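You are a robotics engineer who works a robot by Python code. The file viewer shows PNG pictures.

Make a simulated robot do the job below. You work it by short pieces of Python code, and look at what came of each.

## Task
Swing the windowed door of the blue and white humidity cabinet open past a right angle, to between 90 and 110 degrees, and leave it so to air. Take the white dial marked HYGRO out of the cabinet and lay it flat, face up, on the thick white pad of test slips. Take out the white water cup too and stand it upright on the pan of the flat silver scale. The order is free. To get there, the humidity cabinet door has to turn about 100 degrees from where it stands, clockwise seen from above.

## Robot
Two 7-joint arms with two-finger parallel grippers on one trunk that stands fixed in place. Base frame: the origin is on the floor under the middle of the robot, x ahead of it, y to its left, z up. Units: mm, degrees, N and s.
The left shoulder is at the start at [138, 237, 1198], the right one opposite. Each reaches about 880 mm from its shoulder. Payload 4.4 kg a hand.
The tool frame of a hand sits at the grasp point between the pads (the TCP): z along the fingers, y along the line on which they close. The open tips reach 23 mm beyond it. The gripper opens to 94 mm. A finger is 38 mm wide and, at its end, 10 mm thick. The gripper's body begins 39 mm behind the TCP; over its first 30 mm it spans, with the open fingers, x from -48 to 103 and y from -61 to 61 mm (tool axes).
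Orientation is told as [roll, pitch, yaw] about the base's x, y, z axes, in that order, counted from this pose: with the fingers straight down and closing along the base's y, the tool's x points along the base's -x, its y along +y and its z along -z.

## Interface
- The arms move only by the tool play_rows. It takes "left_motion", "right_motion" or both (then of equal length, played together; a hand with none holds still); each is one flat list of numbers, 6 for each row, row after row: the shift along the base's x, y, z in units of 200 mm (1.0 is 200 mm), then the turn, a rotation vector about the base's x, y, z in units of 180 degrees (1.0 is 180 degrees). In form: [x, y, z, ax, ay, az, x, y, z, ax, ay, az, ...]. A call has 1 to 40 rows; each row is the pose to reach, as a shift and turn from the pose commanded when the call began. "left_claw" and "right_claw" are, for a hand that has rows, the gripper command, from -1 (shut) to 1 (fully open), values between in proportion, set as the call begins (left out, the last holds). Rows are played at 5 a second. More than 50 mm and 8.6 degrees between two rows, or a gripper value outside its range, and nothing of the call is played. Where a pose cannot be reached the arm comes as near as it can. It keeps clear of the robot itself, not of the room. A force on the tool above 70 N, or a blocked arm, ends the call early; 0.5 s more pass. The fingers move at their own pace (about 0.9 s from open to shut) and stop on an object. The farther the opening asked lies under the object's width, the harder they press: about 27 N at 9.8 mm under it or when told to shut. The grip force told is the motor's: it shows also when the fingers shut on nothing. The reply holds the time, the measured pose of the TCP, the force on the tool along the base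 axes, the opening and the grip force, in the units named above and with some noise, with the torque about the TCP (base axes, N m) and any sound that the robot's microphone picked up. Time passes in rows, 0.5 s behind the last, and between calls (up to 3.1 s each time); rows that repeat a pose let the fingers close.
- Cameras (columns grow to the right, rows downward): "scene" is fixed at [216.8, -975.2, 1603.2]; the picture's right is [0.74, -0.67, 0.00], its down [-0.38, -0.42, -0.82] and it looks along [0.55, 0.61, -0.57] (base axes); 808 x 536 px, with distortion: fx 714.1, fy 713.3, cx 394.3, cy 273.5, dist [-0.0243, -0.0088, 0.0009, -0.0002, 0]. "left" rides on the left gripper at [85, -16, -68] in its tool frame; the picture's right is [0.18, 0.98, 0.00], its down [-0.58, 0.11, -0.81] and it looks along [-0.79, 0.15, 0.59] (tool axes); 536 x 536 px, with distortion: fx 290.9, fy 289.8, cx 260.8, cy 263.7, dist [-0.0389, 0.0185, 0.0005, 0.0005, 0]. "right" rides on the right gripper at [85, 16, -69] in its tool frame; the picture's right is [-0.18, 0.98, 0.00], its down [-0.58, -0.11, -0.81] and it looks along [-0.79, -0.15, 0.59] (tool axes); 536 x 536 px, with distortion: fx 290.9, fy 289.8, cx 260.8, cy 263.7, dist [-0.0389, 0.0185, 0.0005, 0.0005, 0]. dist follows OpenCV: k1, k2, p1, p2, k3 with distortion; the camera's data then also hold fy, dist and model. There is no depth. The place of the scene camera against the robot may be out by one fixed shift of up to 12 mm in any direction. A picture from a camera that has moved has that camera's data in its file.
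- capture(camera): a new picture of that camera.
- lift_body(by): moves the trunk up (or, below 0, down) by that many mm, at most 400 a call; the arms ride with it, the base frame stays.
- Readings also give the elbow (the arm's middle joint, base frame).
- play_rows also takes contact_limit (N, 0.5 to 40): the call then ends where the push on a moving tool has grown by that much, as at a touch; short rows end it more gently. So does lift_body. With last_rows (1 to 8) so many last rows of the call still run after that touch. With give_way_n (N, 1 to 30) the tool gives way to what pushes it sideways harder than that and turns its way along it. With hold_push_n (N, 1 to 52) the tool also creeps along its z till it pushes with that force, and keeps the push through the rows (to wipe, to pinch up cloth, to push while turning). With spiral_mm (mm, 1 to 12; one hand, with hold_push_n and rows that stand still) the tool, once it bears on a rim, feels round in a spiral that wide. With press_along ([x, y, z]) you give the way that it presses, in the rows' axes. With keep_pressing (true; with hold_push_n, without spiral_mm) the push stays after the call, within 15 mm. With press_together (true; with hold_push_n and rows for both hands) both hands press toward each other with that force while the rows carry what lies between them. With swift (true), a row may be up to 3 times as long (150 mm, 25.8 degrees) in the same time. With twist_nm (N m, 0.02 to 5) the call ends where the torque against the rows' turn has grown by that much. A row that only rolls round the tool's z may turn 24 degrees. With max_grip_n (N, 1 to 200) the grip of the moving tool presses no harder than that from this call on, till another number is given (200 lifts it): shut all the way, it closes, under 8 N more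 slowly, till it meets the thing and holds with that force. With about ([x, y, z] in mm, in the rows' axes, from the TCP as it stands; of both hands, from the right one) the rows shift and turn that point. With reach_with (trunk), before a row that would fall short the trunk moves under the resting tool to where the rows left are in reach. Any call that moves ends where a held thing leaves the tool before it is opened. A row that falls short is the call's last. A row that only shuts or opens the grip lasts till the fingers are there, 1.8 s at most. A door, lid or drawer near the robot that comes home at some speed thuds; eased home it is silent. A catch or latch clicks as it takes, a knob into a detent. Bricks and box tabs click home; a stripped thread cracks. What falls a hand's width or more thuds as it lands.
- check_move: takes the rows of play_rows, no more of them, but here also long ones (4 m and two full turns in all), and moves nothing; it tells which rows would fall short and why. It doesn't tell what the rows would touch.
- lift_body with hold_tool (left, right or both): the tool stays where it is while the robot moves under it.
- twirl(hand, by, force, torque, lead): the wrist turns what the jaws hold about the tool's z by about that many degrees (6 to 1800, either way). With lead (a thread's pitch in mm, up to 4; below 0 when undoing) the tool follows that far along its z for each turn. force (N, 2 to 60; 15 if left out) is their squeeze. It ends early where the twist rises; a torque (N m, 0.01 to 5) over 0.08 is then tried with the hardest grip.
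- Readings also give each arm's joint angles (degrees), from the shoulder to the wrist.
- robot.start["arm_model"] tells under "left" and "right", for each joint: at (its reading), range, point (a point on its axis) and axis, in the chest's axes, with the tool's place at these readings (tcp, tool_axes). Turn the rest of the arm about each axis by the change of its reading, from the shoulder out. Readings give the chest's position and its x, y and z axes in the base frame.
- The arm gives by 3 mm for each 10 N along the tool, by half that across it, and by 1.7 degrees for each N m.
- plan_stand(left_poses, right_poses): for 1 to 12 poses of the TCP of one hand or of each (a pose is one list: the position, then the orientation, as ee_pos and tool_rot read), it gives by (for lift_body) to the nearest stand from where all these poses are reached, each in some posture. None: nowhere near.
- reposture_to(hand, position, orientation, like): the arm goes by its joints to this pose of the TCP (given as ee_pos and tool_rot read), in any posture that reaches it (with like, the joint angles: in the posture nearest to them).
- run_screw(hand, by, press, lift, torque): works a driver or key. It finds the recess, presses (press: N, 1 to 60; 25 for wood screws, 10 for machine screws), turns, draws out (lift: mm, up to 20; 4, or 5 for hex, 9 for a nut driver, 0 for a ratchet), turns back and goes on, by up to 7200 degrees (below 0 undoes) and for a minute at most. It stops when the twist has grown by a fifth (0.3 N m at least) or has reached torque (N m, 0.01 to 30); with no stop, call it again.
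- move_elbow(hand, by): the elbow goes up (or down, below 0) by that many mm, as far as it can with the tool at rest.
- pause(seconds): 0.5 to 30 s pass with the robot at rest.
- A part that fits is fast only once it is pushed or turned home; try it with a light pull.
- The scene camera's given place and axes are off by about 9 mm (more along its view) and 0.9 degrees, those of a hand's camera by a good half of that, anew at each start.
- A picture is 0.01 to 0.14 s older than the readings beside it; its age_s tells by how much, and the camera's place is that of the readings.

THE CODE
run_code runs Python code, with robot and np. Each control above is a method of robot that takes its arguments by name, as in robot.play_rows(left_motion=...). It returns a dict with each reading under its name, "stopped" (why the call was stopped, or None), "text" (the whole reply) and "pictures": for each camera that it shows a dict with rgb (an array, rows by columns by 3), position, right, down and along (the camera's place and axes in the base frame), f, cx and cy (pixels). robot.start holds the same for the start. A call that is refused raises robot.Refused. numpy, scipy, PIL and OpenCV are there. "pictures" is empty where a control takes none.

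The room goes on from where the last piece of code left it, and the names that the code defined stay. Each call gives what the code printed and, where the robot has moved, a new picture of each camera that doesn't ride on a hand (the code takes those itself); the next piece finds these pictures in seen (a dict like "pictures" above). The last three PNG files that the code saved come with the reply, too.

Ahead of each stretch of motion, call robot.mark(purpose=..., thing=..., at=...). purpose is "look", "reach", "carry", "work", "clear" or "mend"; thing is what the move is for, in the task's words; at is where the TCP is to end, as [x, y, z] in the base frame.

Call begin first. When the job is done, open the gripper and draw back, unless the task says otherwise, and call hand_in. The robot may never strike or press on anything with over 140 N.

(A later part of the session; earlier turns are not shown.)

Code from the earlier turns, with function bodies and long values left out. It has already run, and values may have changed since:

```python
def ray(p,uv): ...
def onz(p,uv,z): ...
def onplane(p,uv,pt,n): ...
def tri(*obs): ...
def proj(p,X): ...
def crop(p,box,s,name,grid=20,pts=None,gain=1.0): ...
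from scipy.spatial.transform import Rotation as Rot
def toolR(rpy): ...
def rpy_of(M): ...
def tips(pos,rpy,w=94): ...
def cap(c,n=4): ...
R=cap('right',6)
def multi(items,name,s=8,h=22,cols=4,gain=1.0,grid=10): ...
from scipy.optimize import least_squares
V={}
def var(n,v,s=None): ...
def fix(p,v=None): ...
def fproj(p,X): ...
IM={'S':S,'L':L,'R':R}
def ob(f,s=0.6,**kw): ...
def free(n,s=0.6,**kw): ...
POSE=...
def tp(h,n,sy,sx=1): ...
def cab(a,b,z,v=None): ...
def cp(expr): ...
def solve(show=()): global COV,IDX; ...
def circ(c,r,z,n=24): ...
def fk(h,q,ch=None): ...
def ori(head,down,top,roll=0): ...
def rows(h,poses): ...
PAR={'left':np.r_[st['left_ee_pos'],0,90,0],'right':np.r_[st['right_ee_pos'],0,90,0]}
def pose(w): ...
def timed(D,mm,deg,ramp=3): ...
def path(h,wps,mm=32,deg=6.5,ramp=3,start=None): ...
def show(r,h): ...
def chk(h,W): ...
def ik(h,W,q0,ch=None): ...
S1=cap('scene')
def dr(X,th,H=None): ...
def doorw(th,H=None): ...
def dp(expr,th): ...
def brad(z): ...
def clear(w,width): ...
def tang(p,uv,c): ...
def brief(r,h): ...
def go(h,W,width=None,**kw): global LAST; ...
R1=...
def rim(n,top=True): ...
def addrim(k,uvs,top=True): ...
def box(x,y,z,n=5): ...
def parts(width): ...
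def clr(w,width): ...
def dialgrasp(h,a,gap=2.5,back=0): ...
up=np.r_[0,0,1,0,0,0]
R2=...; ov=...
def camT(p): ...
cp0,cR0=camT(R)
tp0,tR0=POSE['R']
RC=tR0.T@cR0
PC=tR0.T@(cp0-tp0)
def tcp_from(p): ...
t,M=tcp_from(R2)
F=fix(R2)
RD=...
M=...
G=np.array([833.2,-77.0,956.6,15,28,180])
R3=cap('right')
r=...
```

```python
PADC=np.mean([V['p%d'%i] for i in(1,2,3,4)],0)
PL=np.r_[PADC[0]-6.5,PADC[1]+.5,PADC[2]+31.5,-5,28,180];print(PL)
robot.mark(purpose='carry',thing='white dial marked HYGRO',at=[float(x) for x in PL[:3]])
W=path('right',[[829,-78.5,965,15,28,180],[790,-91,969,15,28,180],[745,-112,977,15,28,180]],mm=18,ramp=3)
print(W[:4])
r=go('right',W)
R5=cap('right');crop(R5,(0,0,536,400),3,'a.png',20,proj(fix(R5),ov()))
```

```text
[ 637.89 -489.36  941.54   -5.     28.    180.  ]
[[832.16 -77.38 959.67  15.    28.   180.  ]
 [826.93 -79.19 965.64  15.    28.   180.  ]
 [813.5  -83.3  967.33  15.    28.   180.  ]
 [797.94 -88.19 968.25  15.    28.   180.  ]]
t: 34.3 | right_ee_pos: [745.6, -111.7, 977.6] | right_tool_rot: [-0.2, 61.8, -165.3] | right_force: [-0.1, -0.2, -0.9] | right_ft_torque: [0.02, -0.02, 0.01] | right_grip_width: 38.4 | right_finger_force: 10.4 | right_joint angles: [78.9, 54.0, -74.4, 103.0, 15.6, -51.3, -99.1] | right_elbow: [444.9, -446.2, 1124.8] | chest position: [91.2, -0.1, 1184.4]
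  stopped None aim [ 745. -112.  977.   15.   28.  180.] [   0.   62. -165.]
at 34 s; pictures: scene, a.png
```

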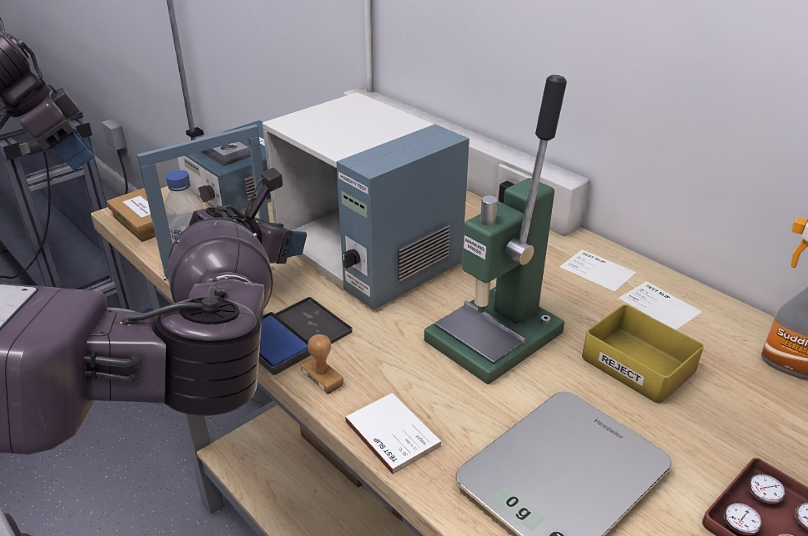

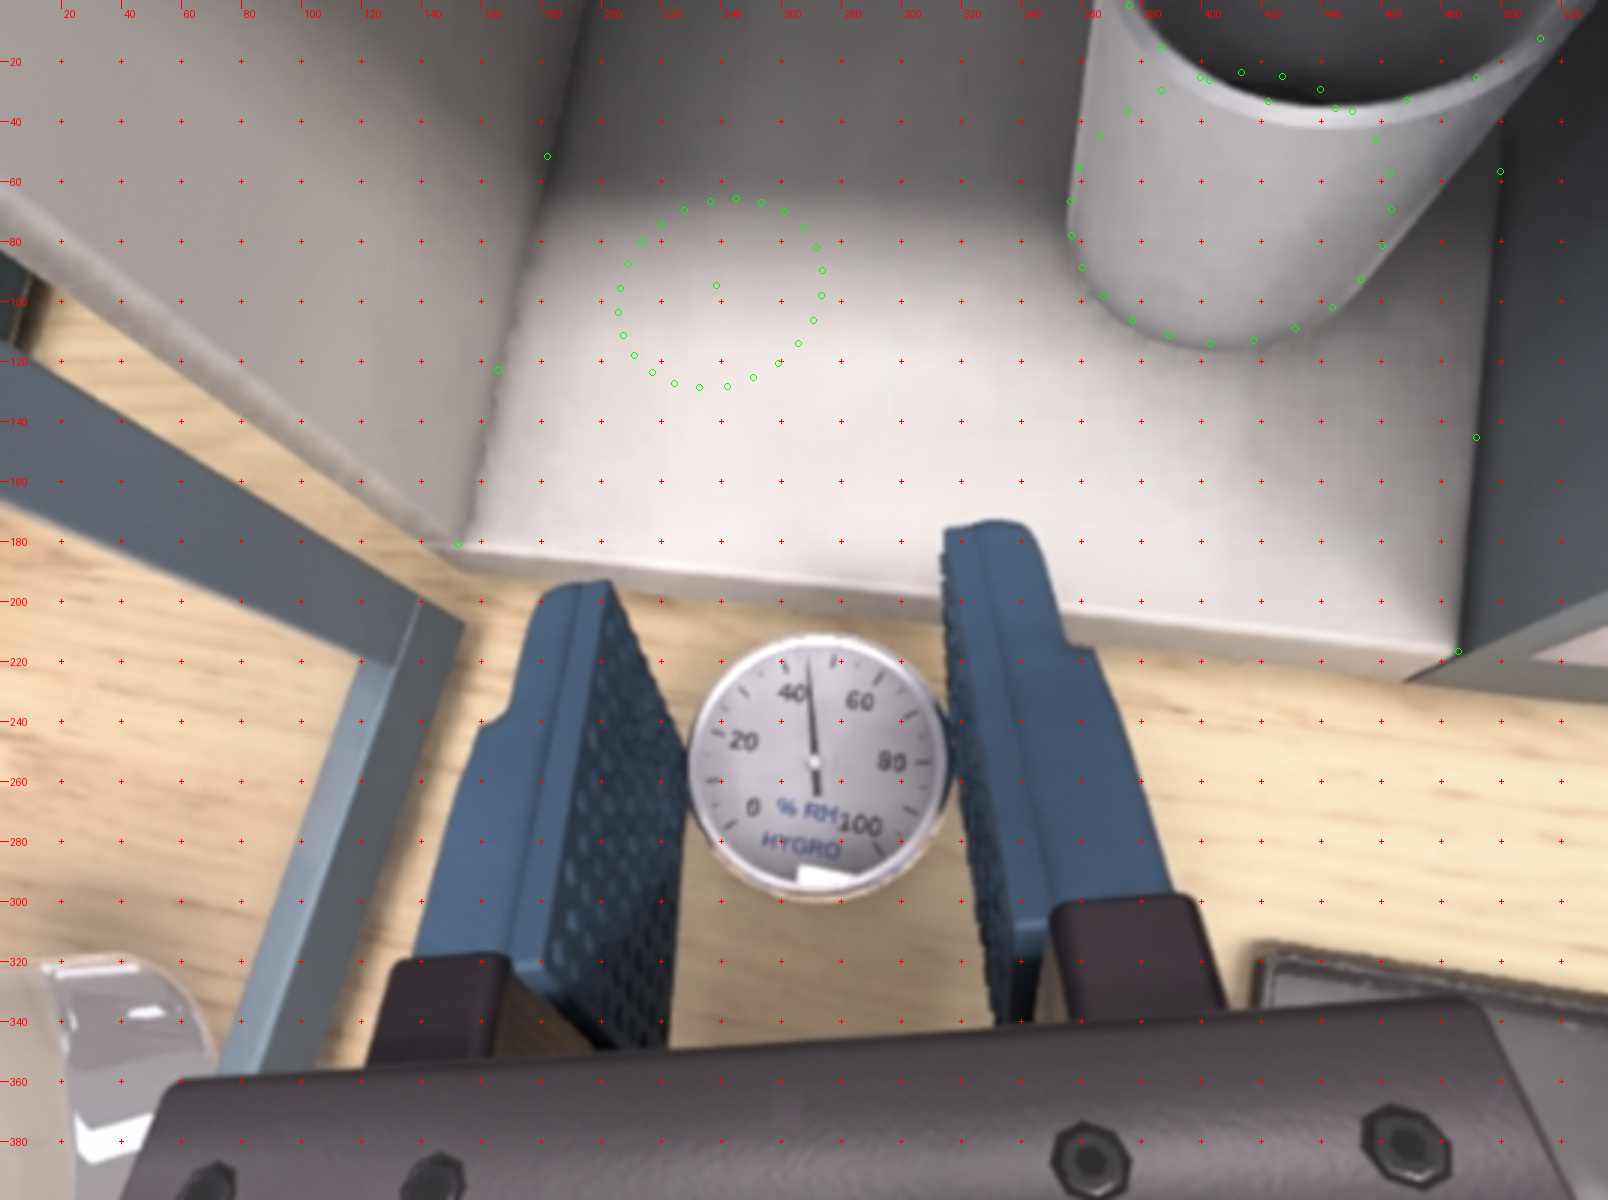

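```python
W=path('right',[[695,-215,1028,10,28,180],[660,-370,1040,2,28,180],[642,-478,1005,-4,28,180],PL+up*12],mm=32)
c=chk('right',W);print(W,c)
if c.startswith('every'):
    r=go('right',W)
    R6=cap('right');crop(R6,(0,0,536,400),3,'a.png',20,proj(fix(R6),[V['p%d'%i] for i in(1,2,3,4)]+[PADC]))
    S7=cap('scene');crop(S7,(280,320,480,490),6,'b.png',10)
```

```text
[[ 742.28 -116.34  980.16   14.8    28.    180.  ]
 [ 735.16 -128.07  988.46   14.24   28.    180.  ]
 [ 724.03 -147.8  1001.32   13.3    28.    180.  ]
 [ 711.94 -171.99 1014.43   12.12   28.    180.  ]
 [ 700.93 -198.12 1024.34   10.84   28.    180.  ]
 [ 691.54 -226.17 1029.58    9.44   28.    180.  ]
 [ 683.71 -254.98 1033.14    7.99   28.    180.  ]
 [ 676.92 -284.12 1036.02    6.5    28.    180.  ]
 [ 670.81 -313.49 1038.18    4.98   28.    180.  ]
 [ 665.11 -342.97 1039.56    3.44   28.    180.  ]
 [ 659.53 -372.52 1039.97    1.87   28.    180.  ]
 [ 654.57 -401.99 1036.96    0.3    28.    180.  ]
 [ 650.15 -430.95 1030.25   -1.25   28.    180.  ]
 [ 645.83 -458.72 1019.67   -2.78   28.    180.  ]
 [ 641.25 -480.48 1000.39   -4.2    28.    180.  ]
 [ 639.06 -487.48  975.46   -4.76   28.    180.  ]
 [ 638.17 -489.21  959.55   -4.95   28.    180.  ]
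 [ 637.89 -489.36  953.54   -5.     28.    180.  ]] every row is in reach
t: 38.3 | right_ee_pos: [635.7, -488.0, 950.1] | right_tool_rot: [0.0, 62.0, 175.2] | right_force: [0.1, -0.1, 0.3] | right_ft_torque: [0.0, 0.02, 0.01] | right_grip_width: 38.4 | right_finger_force: 10.5 | right_joint angles: [54.5, 95.8, -71.1, 111.4, -3.8, -31.9, -71.6] | right_elbow: [234.1, -603.6, 1219.8] | chest position: [91.1, -0.0, 1184.8]
  stopped None aim [ 637.89 -489.36  953.54   -5.     28.    180.  ] [  0.  62. 175.]
at 38 s; pictures: scene, a.png, b.png
```

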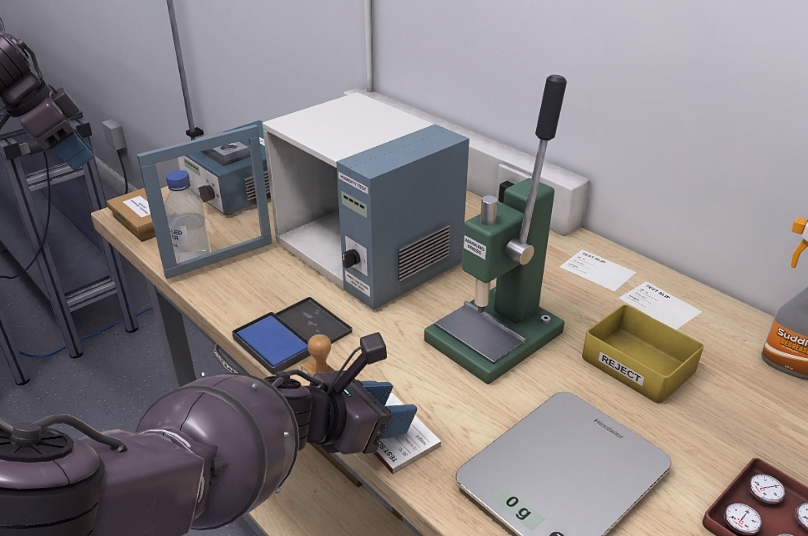

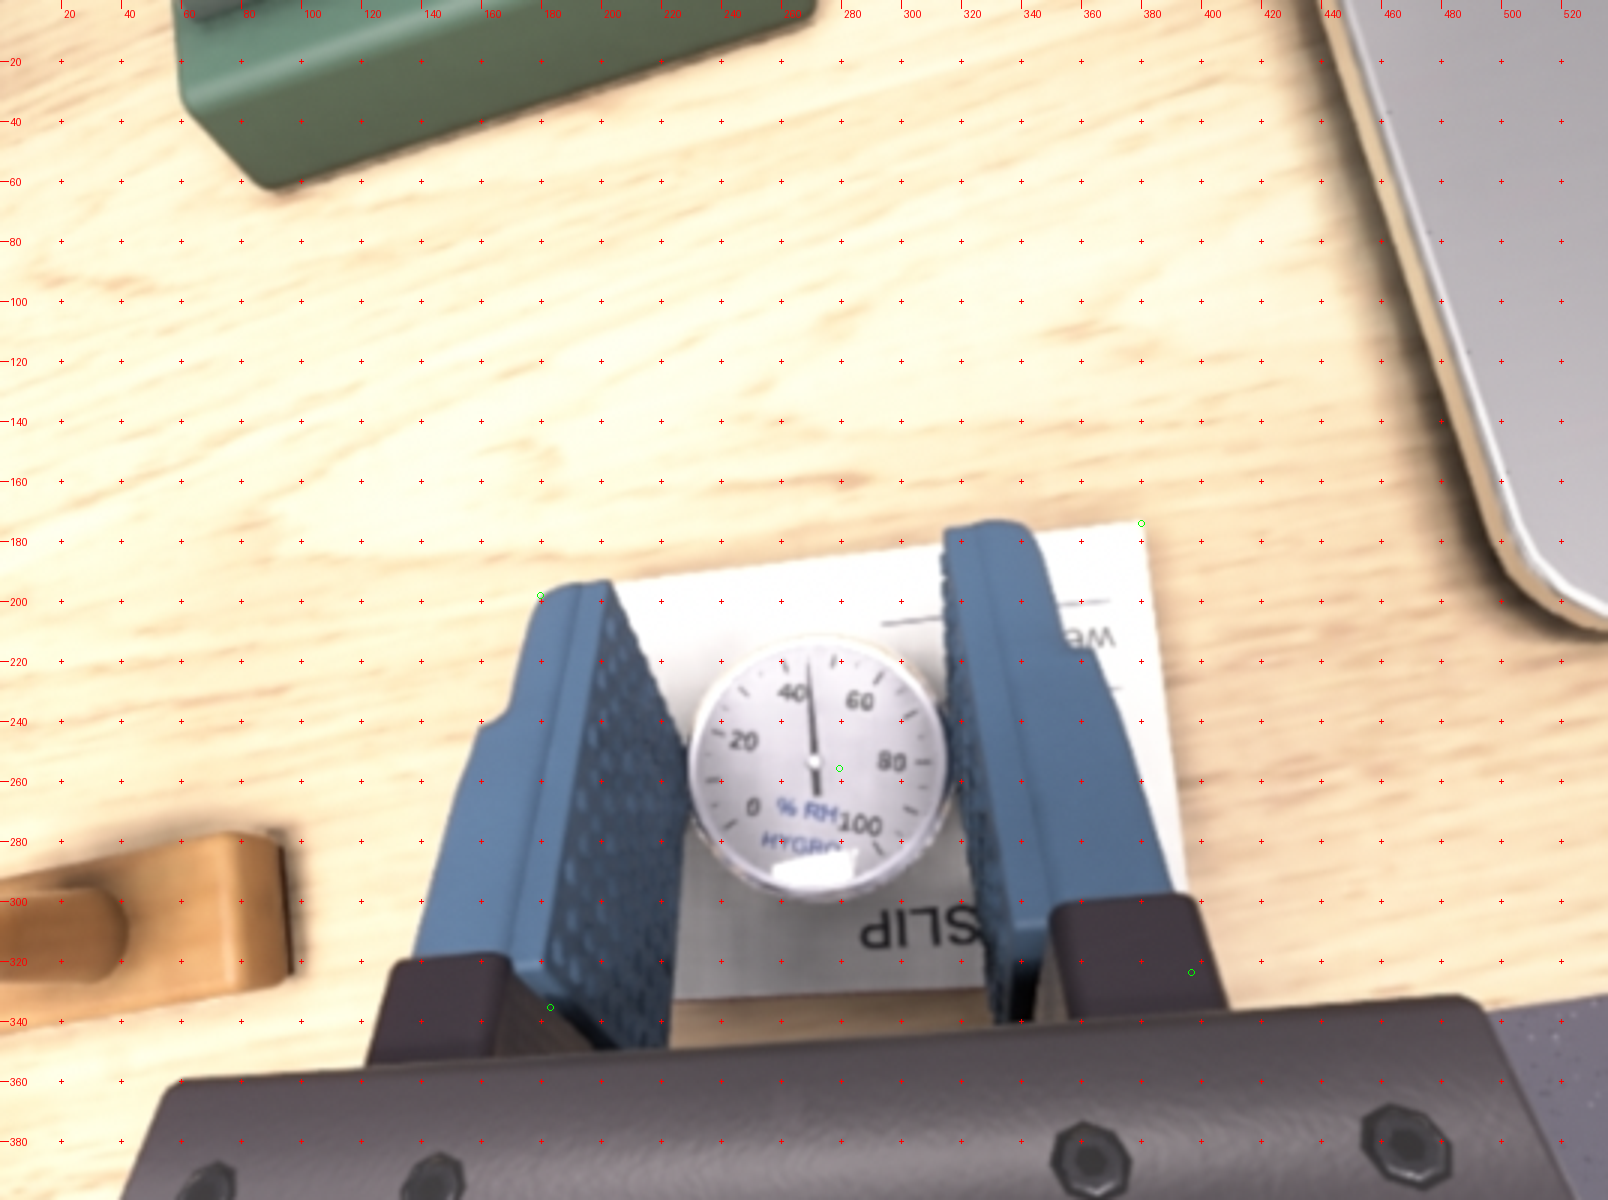

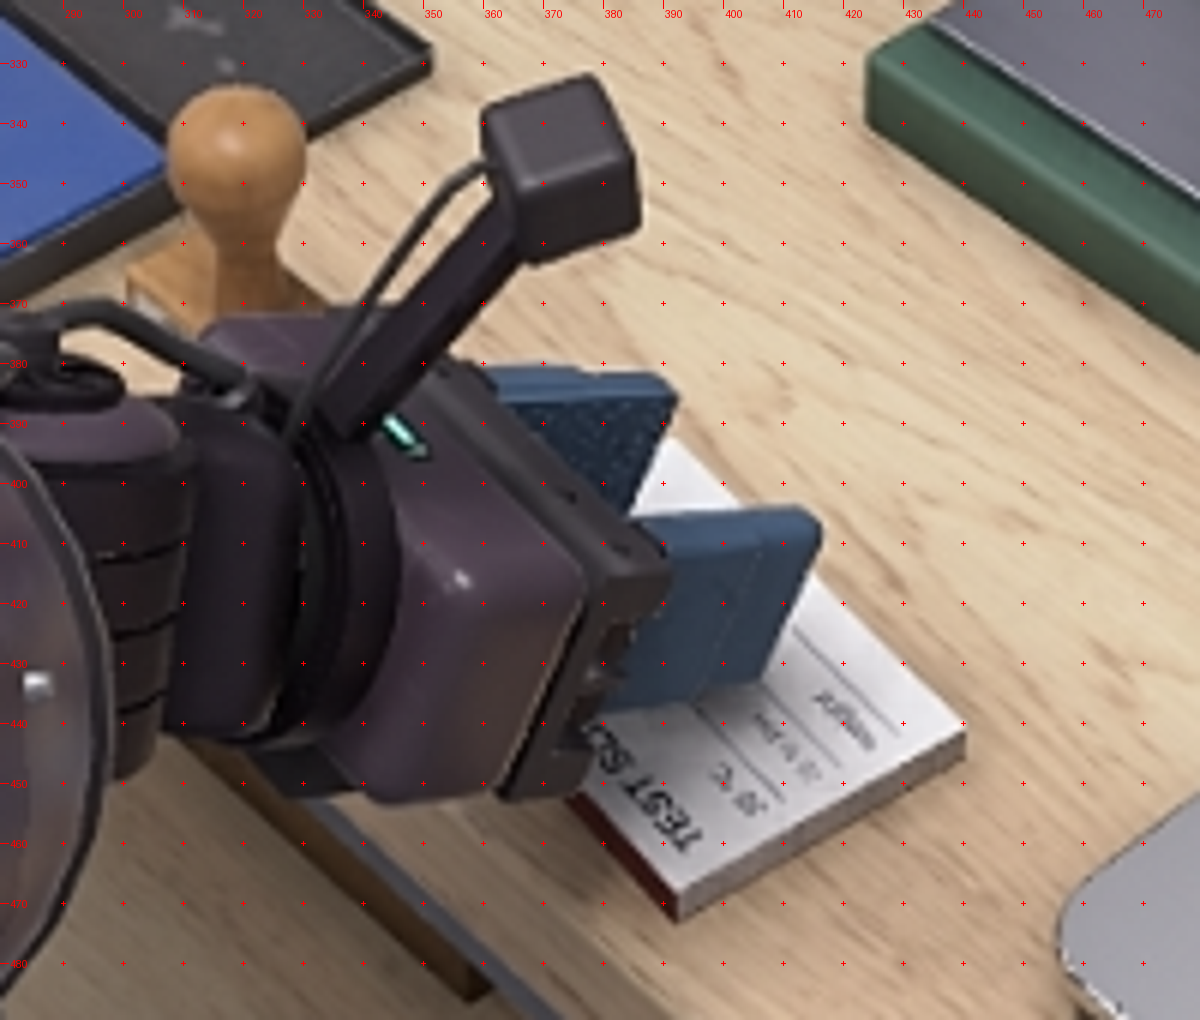

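```python
w=PAR['right'].copy()
W=[w+np.r_[min(d,5)*.3,-min(d,5)*.3,-d,0,0,0] for d in(2.5,5,7,8.5,9.7,10.9,12.1,13.3,14.5,15.7)]
r=go('right',W,contact_limit=2.5)
R7=cap('right');crop(R7,(100,120,460,380),3,'a.png',20)
S8=cap('scene');crop(S8,(330,370,460,490),7,'b.png',10)
```

```text
t: 40.8 | right_ee_pos: [639.1, -491.5, 942.1] | right_tool_rot: [0.0, 62.0, 175.2] | right_force: [0.3, 0.0, 0.6] | right_ft_torque: [-0.01, 0.01, -0.01] | right_grip_width: 38.4 | right_finger_force: 10.1 | right_joint angles: [53.9, 94.6, -70.9, 109.8, -4.7, -31.5, -71.2] | right_elbow: [235.8, -602.2, 1210.1] | chest position: [91.0, -0.7, 1184.3] | stopped in row 10 (right hand): the force on the tool changed by as much as was asked; the commanded pose now lies on the row's line, as far along as the tool got
  stopped stopped in row 10 (right hand): the force on the tool changed by as much as was asked; the commanded pose now lies on the row's line, as far along as the tool got aim [ 639.1 -491.5  942.1   -5.    28.   180. ] [  0.  62. 175.]
at 41 s; pictures: scene, a.png, b.png
```

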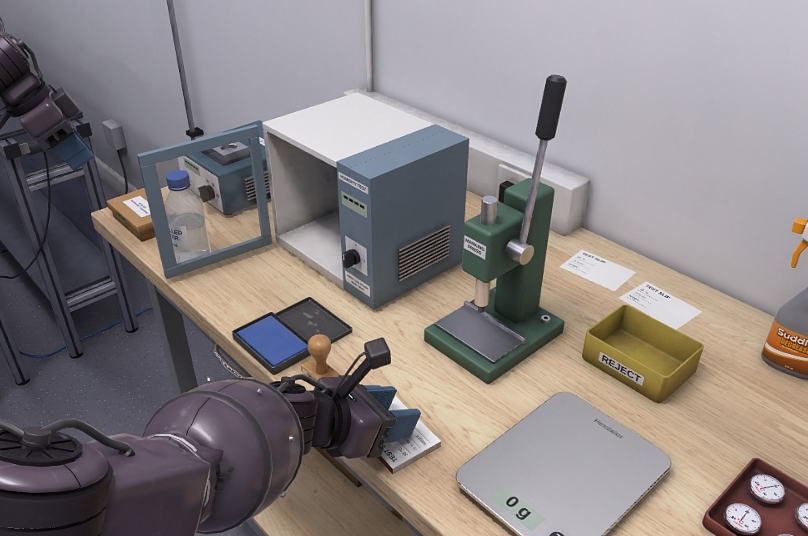

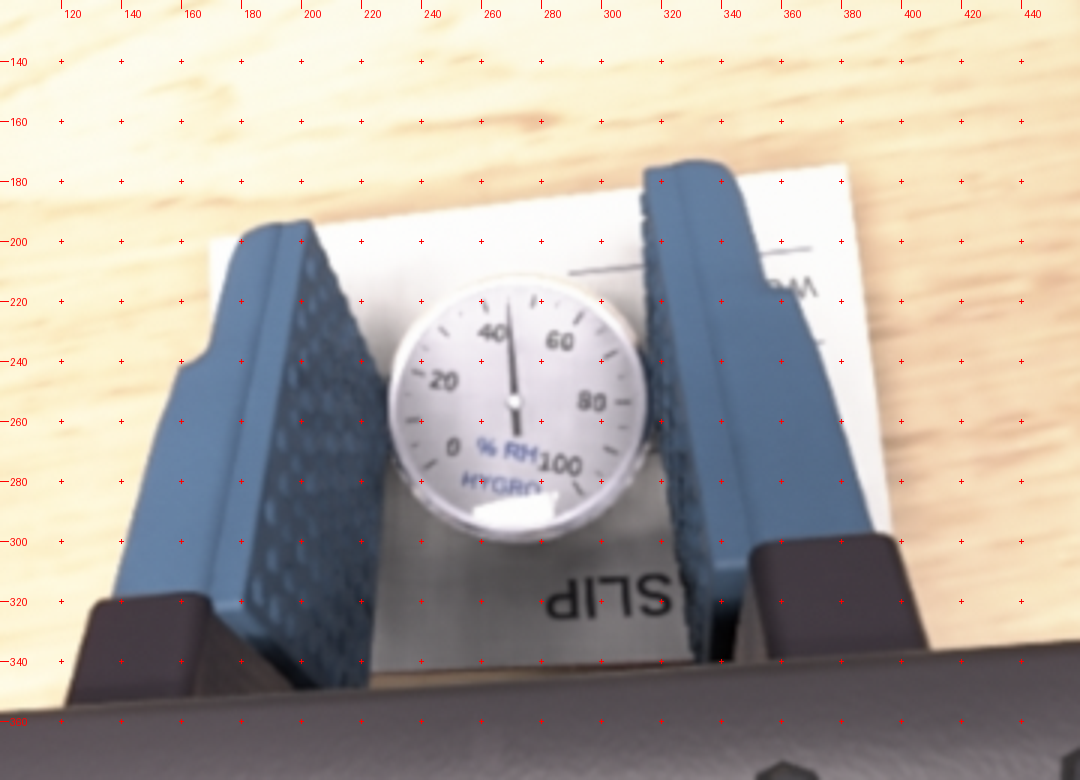

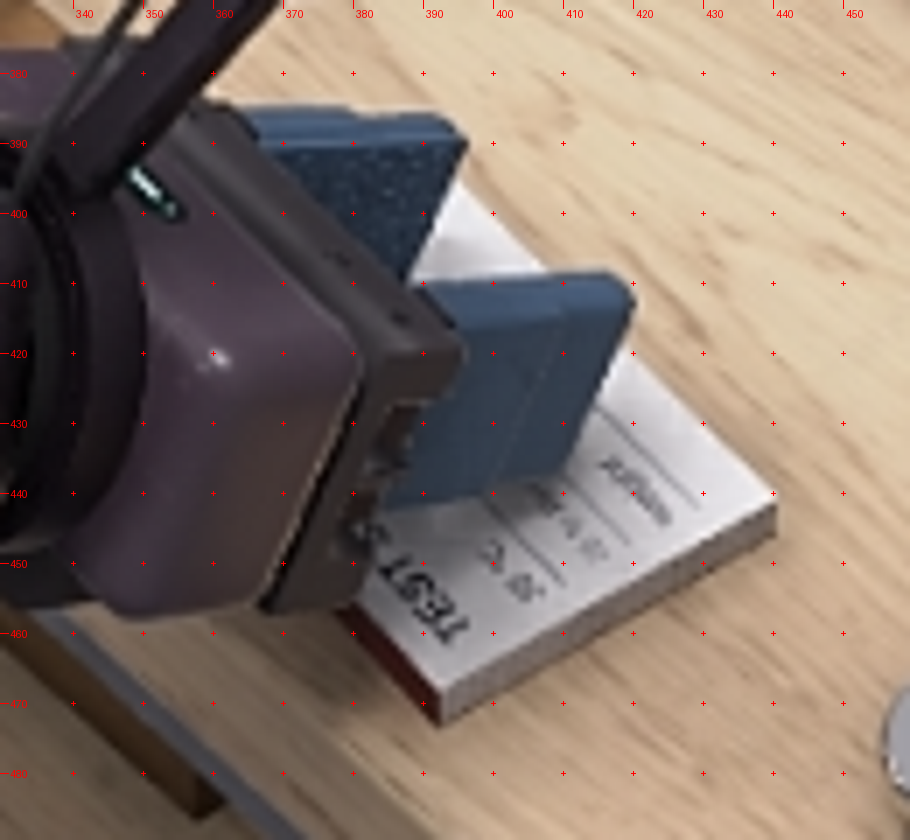

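```python
F=fix(R);t,M=POSE['R']
crop(R1,(380,140,536,350),6,'a.png',10,gain=1.3)
for uv in [(397,164.3),(409,162),(420,161.3),(427,163),(432,170),(451,200),(464,204),(515,285),(458.5,297),(471,296),(526,287),(535,298)]:
    print(uv,M.T@(onplane(F,uv,t+M@[18.5,0,0],M[:,0])-t))
t1,M1=POSE['L1'];F1=fix(S1)
for uv,y in [((258,204),-20),((237,203.5),-20),((256,228),-48),((249,261),-48),((273,227),-48),((264,261),-48),((190,246),-35),((199,214),0),((150,207),0)]:
    print(uv,M1.T@(onplane(F1,uv,t1+M1@[0,y,0],M1[:,1])-t1))
IM['R5']=R5;F5=fix(R5)
Q=np.array([onz(F5,uv,924.7) for uv in[(355.3,70),(358,88),(375,108),(405,116.5),(432,110),(452,97)]]);o=least_squares(lambda x:np.linalg.norm(Q[:,:2]-x[:2],axis=1)-x[2],[870,-164,28]);print(o.x,o.fun)
print([onz(F5,uv,924.7) for uv in[(485.5,217),(491.5,145),(499.5,60)]])
Q=np.array([onz(F5,uv,974) for uv in[(371,2),(390,24),(415,38),(443,42),(480,34.5),(510,18),(530,2)]]);o=least_squares(lambda x:np.linalg.norm(Q[:,:2]-x[:2],axis=1)-x[2],[870,-164,28]);print(o.x,o.fun)
```

```text
(397, 164.3) [18.5  47.64 21.02]
(409, 162) [18.5  51.59 21.33]
(420, 161.3) [18.5  54.95 20.88]
(427, 163) [18.5  56.71 19.5 ]
(432, 170) [18.5  56.98 15.68]
(451, 200) [18.5  57.4   1.35]
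(464, 204) [18.5  60.07 -0.87]
(515, 285) [ 18.5   60.4  -28.13]
(458.5, 297) [ 18.5   47.57 -29.91]
(471, 296) [ 18.5   50.26 -29.93]
(526, 287) [ 18.5   62.32 -28.89]
(535, 298) [ 18.5   62.68 -31.78]
(258, 204) [-47.89 -20.   -51.79]
(237, 203.5) [-47.99 -20.   -83.54]
(256, 228) [-25.04 -48.   -64.83]
(249, 261) [ 23.83 -48.   -64.52]
(273, 227) [-26.4  -48.   -39.02]
(264, 261) [ 24.72 -48.   -41.03]
(190, 246) [   5.68  -35.   -147.04]
(199, 214) [ -23.84   -0.   -124.15]
(150, 207) [ -32.76    0.   -191.84]
[ 868.74 -164.81   28.07] [-0.05 -0.04  0.15  0.12 -0.43  0.25]
[array([ 789.2 , -209.17,  924.7 ]), array([ 827.55, -209.3 ,  924.7 ]), array([ 875.66, -209.66,  924.7 ])]
[ 868.35 -164.69   30.79] [ 0.06 -0.34  0.26  0.3  -0.2  -0.42  0.34]
at 41 s; pictures: a.png
```

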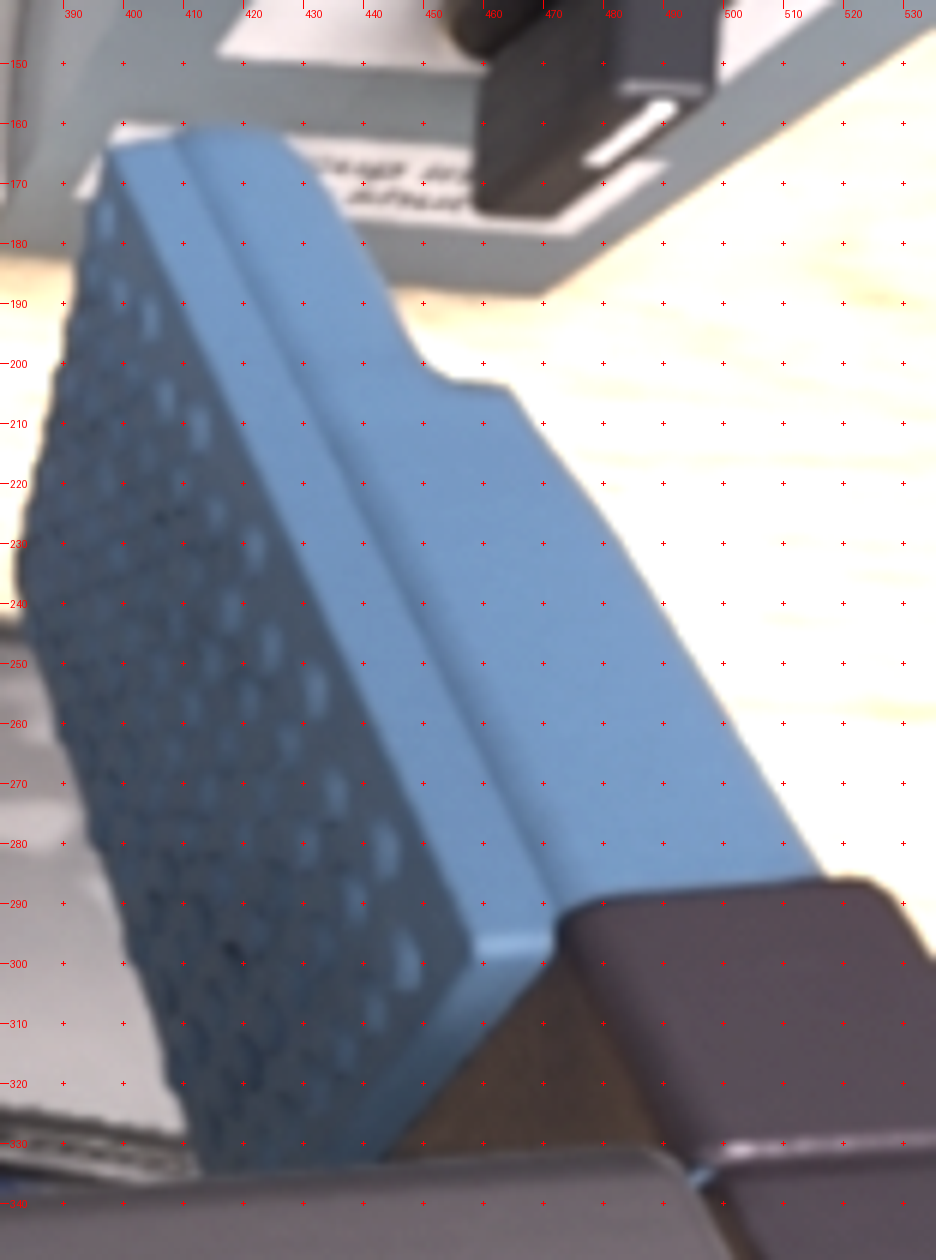

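```python
def parts(width):
    i=width/2+.3;o={}
    for s,nm in((1,'R'),(-1,'L')):
        o['tip'+nm]=box((-19,19),(s*i,s*(i+10)),(0,22),12);o['fing'+nm]=box((-19,19),(s*i,s*(i+13)),(-30,0),8);o['mount'+nm]=box((-21,21),(s*i,s*(i+15)),(-52,-29))
    o['plate']=box((-26,26),(-49,49),(-64,-39),9);o['body']=box((-33,33),(-49,49),(-105,-64));o['box']=box((-48,-30),(-20,20),(-85,-51));o['cam']=box((70,112),(0,32),(-100,-55));o['wrist']=box((-50,50),(-36,36),(-185,-105))
    return o
V['cup']=np.array([869.1,-164.8,30.7,974,28]);V['cyaw'][0]=0;V['ir'][0]=193.1
def hv(h): return np.r_[np.cos(np.radians(h)),np.sin(np.radians(h)),0,0,0,0]
GC=np.r_[V['cup'][:2],959,-31,20,180]-hv(-31)*16.7+hv(59)*1.2
PC_=GC-hv(-23)*36+up*2
def doorgap(w):
    p,M=pose(w);c=p-M[:,2]*160;b=dr(c,-98);return b[0]-(V['co'][0]+8.5)-36
print(GC,clr(GC,67),doorgap(GC));print(PC_,clr(PC_,67),doorgap(PC_))
w=PAR['right'].copy()
W=path('right',[w+up*35-hv(-5)*4,[642,-465,1020,-6,28,180],[662,-360,1042,-9,26,180],[715,-205,1018,-17,22,180],[778,-140,973,-25,20,180],PC_],mm=30,ramp=4)
for x in W[-9:]: print(x.round(),clr(x,67),round(doorgap(x)))
c=chk('right',W);print(len(W),c)
if c.startswith('every'):
    robot.mark(purpose='clear',thing='white dial marked HYGRO',at=[float(x) for x in w[:3]])
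    r=go('right',[w],67)
    if r['right_grip_width']>55:
        robot.mark(purpose='reach',thing='white water cup',at=[float(x) for x in GC[:3]])
        r=go('right',W)
        R8=cap('right');crop(R8,(0,0,536,400),3,'a.png',20,proj(fix(R8),ov()))
        S9=cap('scene');crop(S9,(130,110,480,490),3,'b.png',20)
```

```text
[ 855.4  -155.17  959.    -31.     20.    180.  ] {'left': (29.4, 'body'), 'right': (2.8, 'tipR'), 'floor': (6.4, 'box'), 'top': (24.1, 'cam'), 'cup': (1.9, 'tipR')} 22.721270732185417
[ 822.27 -141.1   961.    -31.     20.    180.  ] {'left': (31.9, 'body'), 'right': (16.8, 'tipR'), 'floor': (10.7, 'tipL'), 'top': (26.7, 'cam'), 'cup': (8.6, 'tipL')} 13.403785108494617
[ 701. -233. 1026.  -15.   23.  180.] {'left': (176.5, 'fingL'), 'right': (52.2, 'tipL'), 'floor': (99.0, 'tipL'), 'top': (96.0, 'cam'), 'cup': (117.9, 'tipL')} 162
[ 714. -207. 1019.  -17.   22.  180.] {'left': (147.6, 'fingL'), 'right': (48.2, 'tipL'), 'floor': (84.6, 'tipL'), 'top': (84.6, 'cam'), 'cup': (99.2, 'tipL')} 129
[ 728. -183. 1008.  -19.   21.  180.] {'left': (120.1, 'fingL'), 'right': (46.6, 'tipR'), 'floor': (67.5, 'tipL'), 'top': (71.7, 'cam'), 'cup': (82.3, 'tipL')} 98
[ 744. -161.  995.  -21.   21.  180.] {'left': (93.7, 'mountL'), 'right': (33.3, 'tipR'), 'floor': (48.0, 'tipL'), 'top': (57.3, 'cam'), 'cup': (67.6, 'tipL')} 70
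[ 764. -144.  981.  -23.   20.  180.] {'left': (68.8, 'mountL'), 'right': (23.7, 'tipR'), 'floor': (30.2, 'tipL'), 'top': (42.4, 'cam'), 'cup': (51.0, 'tipL')} 44
[ 787. -140.  970.  -26.   20.  180.] {'left': (53.2, 'body'), 'right': (18.1, 'tipR'), 'floor': (19.3, 'tipL'), 'top': (32.4, 'cam'), 'cup': (30.3, 'tipL')} 29
[ 806. -140.  964.  -29.   20.  180.] {'left': (42.2, 'plate'), 'right': (17.7, 'tipR'), 'floor': (14.1, 'tipR'), 'top': (29.9, 'cam'), 'cup': (16.2, 'tipL')} 20
[ 818. -141.  962.  -30.   20.  180.] {'left': (34.8, 'body'), 'right': (17.1, 'tipR'), 'floor': (11.6, 'tipL'), 'top': (27.4, 'cam'), 'cup': (10.2, 'tipL')} 15
[ 822. -141.  961.  -31.   20.  180.] {'left': (31.9, 'body'), 'right': (16.8, 'tipR'), 'floor': (10.7, 'tipL'), 'top': (26.7, 'cam'), 'cup': (8.6, 'tipL')} 13
21 every row is in reach
t: 41.8 | right_ee_pos: [639.1, -491.5, 942.1] | right_tool_rot: [0.0, 62.0, 175.2] | right_force: [0.9, 0.6, 0.1] | right_mean force: [0.05, 0.25, 0.14] | right_ft_torque: [-0.01, -0.02, 0.01] | right_grip_width: 66.6 | right_finger_force: 0.2 | right_joint angles: [53.9, 94.6, -70.9, 109.8, -4.7, -31.5, -71.2] | right_elbow: [235.8, -602.2, 1210.1] | chest position: [91.0, -0.7, 1184.4]
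  stopped None aim [ 639.1 -491.5  942.1   -5.    28.   180. ] [  0.  62. 175.]
t: 46.5 | right_ee_pos: [822.5, -141.3, 959.4] | right_tool_rot: [-0.1, 70.1, 148.8] | right_force: [-0.3, -0.3, -0.7] | right_ft_torque: [0.0, 0.04, -0.02] | right_grip_width: 66.6 | right_finger_force: 0.1 | right_joint angles: [81.0, 34.3, -73.0, 74.9, 5.2, -85.1, -80.7] | right_elbow: [484.8, -329.8, 1084.0] | chest position: [92.4, 0.6, 1185.2]
  stopped None aim [ 822.27 -141.1   961.    -31.     20.    180.  ] [  0.  70. 149.]
at 46 s; pictures: scene, a.png, b.png
```

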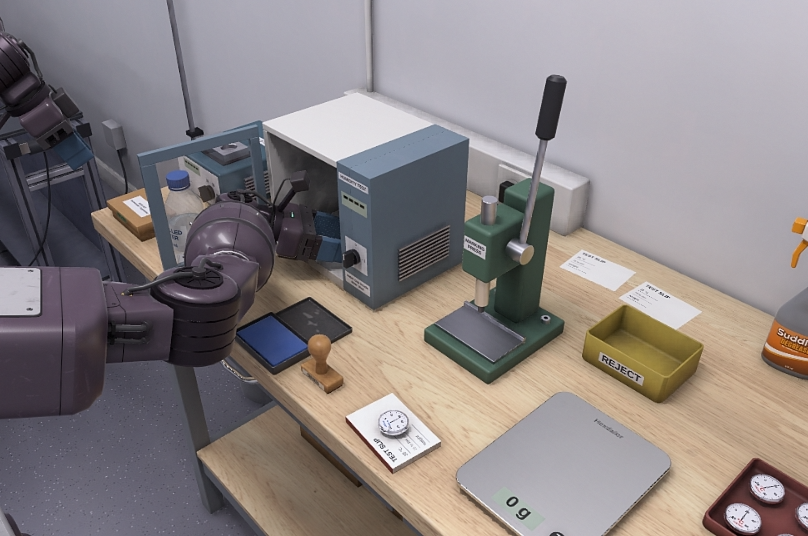

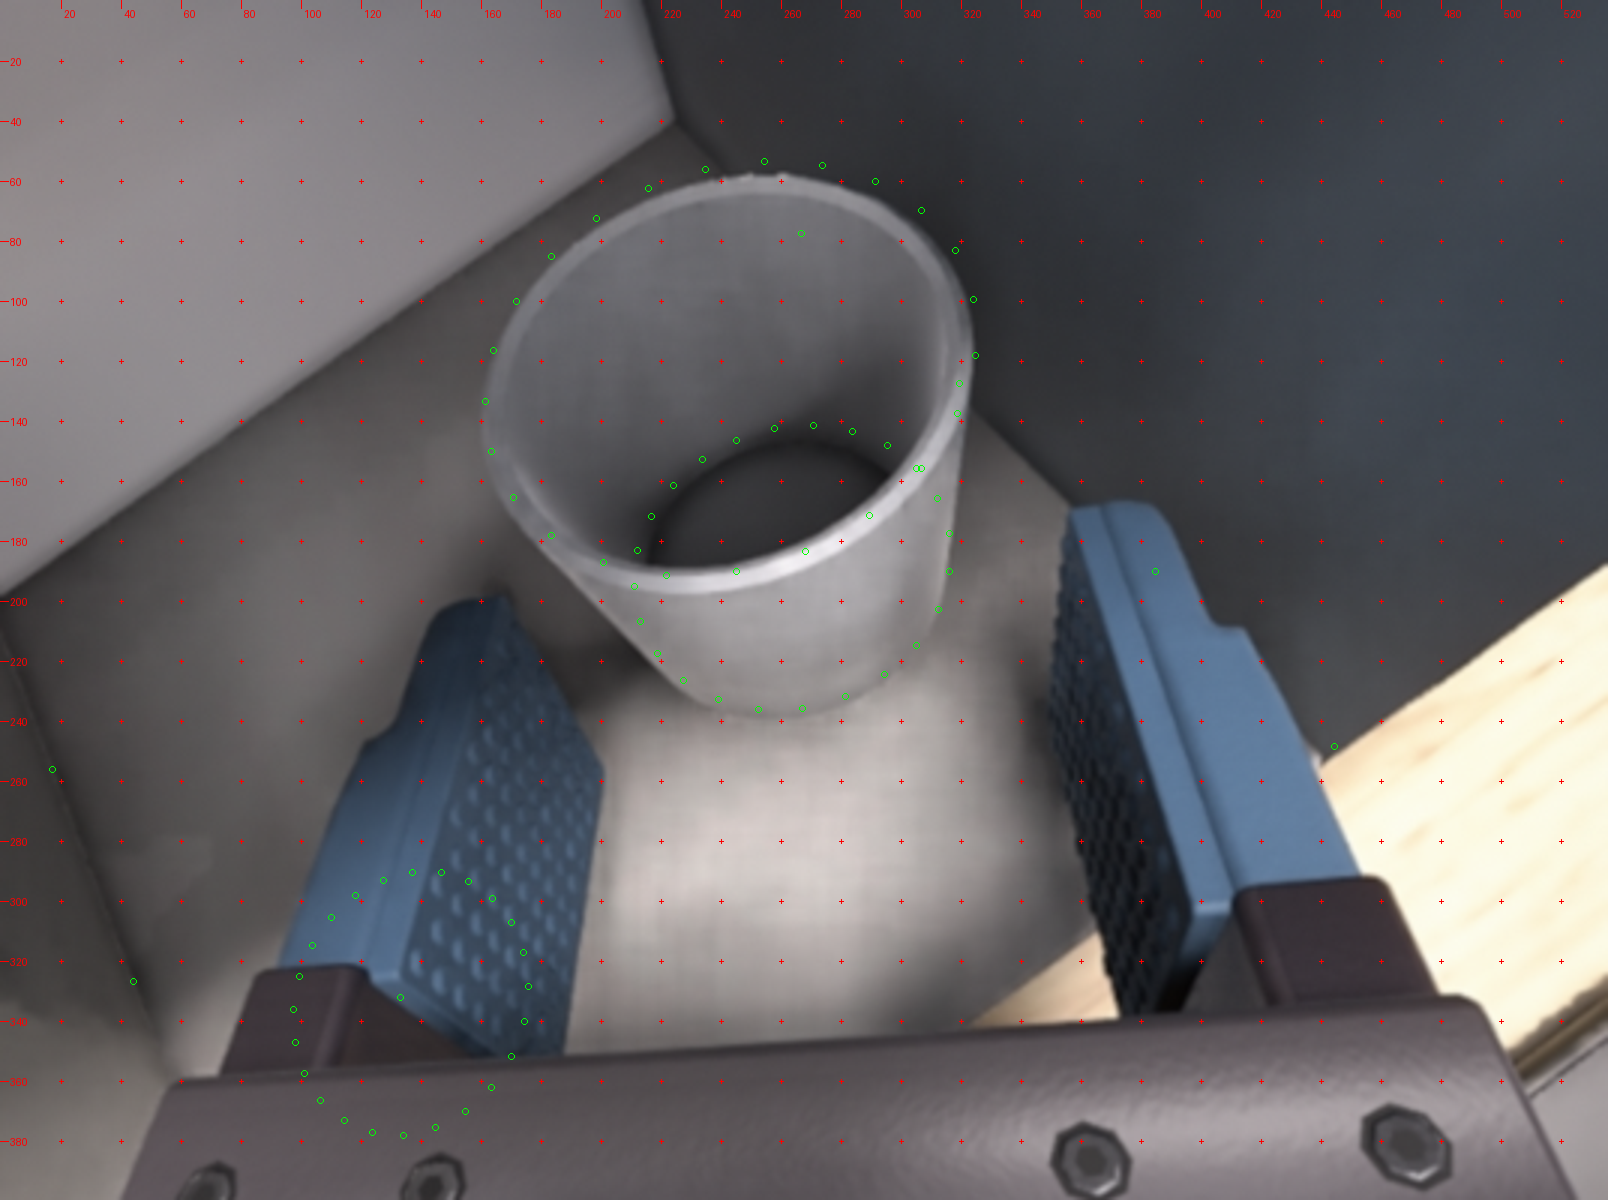

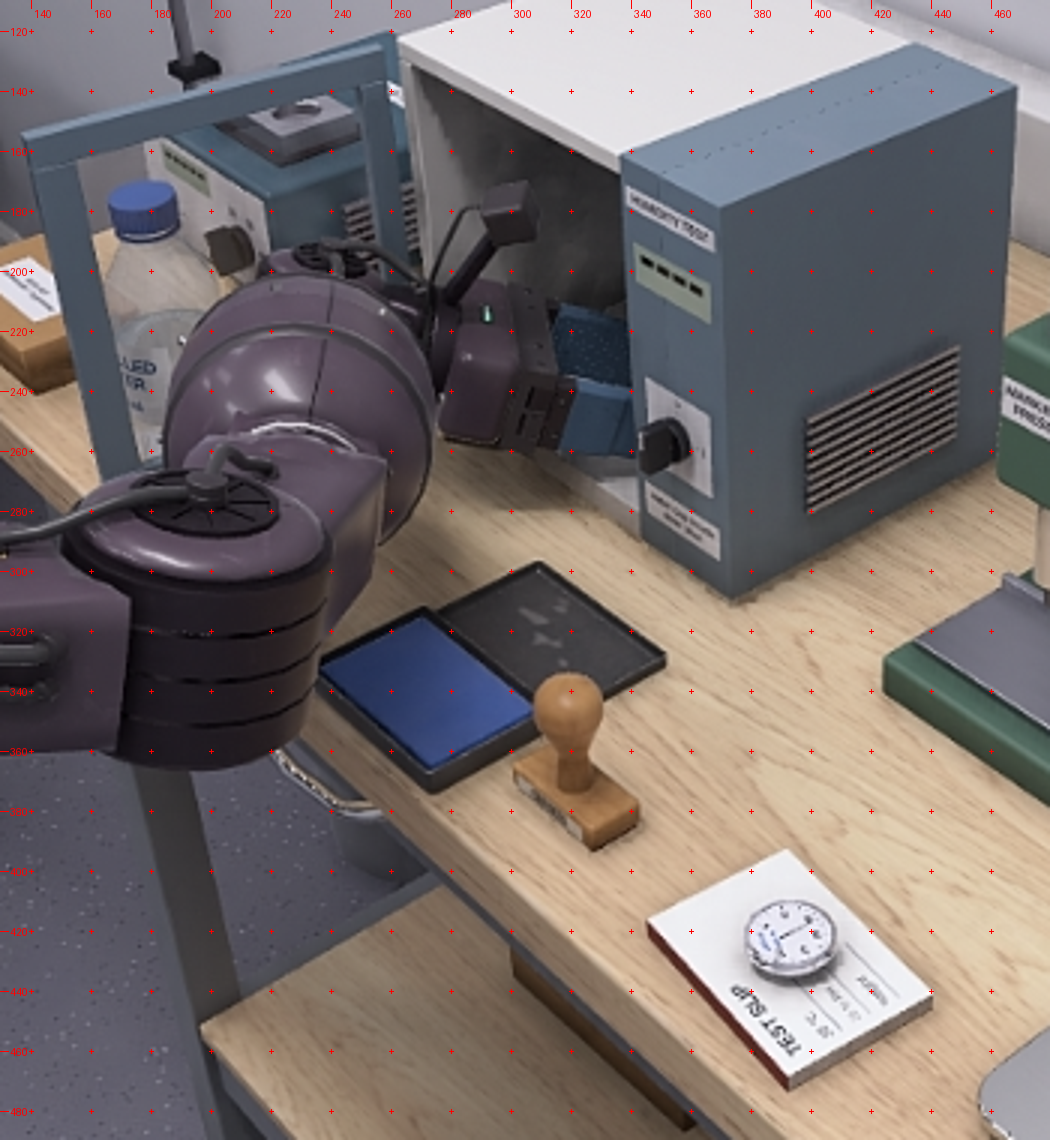

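```python
F=fix(R8);t,M=tcp_from(R8);print(t,rpy_of(M))
def cfit(F,uvs,z):
    Q=np.array([onz(F,uv,z) for uv in uvs]);o=least_squares(lambda x:np.linalg.norm(Q[:,:2]-x[:2],axis=1)-x[2],np.r_[Q[:,:2].mean(0),28]);return o.x,o.fun
rimuv=[(160,137),(168,108),(190,81),(220,63.5),(255,57.5),(290,65),(315,87),(324,116),(302,166),(270,187),(230,197.3),(198,192),(168,167)]
for z in(973,974,975): print(z,cfit(F,rimuv,z))
print(cfit(F,[(222,224),(240,236),(260,239.5),(285,234),(305,218),(313.5,200)],924.7))
print([onz(F,uv,924.7) for uv in[(225,41),(324,136),(356,167),(440,250)]])
for uv,sx in[((167.3,198.3),1),((201,256.5),-1),((356.3,168.8),1),((349.5,238),-1)]:
    Q=onplane(F,uv,t+M@[18.5*sx,0,0],M[:,0]);print(Q,M.T@(Q-t))
```

```text
[ 822.89 -141.46  957.62] [ -0.98  70.13 147.91]
973 (array([ 868.63, -163.5 ,   31.  ]), array([-0.18, -0.  ,  0.26,  0.37, -0.05, -0.24, -0.35,  0.06,  0.35,
       -0.07,  0.19,  0.02, -0.36]))
974 (array([ 867.7 , -163.19,   30.64]), array([-0.18, -0.  ,  0.26,  0.36, -0.05, -0.23, -0.34,  0.06,  0.35,
       -0.07,  0.19,  0.02, -0.36]))
975 (array([ 866.77, -162.88,   30.27]), array([-0.18, -0.  ,  0.25,  0.36, -0.05, -0.23, -0.34,  0.06,  0.34,
       -0.07,  0.19,  0.02, -0.35]))
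(array([ 866.73, -163.36,   27.07]), array([ 0.14, -0.15, -0.14,  0.16,  0.15, -0.15]))
[array([ 973.93, -208.1 ,  924.7 ]), array([ 872.25, -207.86,  924.7 ]), array([ 846.79, -207.84,  924.7 ]), array([ 790.62, -207.68,  924.7 ])]
[ 862.97 -125.67  968.05] [ 18.5  -34.31  21.1 ]
[ 852.65 -119.12  933.12] [-18.5  -34.37  21.48]
[ 827.9  -184.82  967.43] [18.5  34.46 21.73]
[ 817.57 -178.28  932.51] [-18.5   34.41  22.1 ]
at 46 s; pictures: none, as the robot has not moved
```

```python
GC=PAR['right']+np.r_[31.6,-11.5,-1,0,0,0]
robot.mark(purpose='reach',thing='white water cup',at=[float(x) for x in GC[:3]])
r=go('right',path('right',[GC],mm=5,ramp=2),contact_limit=4)
R9=cap('right');crop(R9,(60,60,500,400),3,'a.png',20)
```

```text
t: 48.7 | right_ee_pos: [854.1, -152.8, 958.1] | right_tool_rot: [0.0, 70.1, 148.9] | right_force: [1.0, -0.5, 0.2] | right_ft_torque: [0.01, -0.02, 0.02] | right_grip_width: 66.6 | right_finger_force: 0.0 | right_joint angles: [82.1, 32.4, -72.6, 66.8, 5.6, -79.1, -82.1] | right_elbow: [487.4, -318.4, 1086.4] | chest position: [92.5, 0.6, 1185.2]
  stopped None aim [ 853.87 -152.6   960.    -31.     20.    180.  ] [  0.  70. 149.]
at 49 s; pictures: scene, a.png
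```

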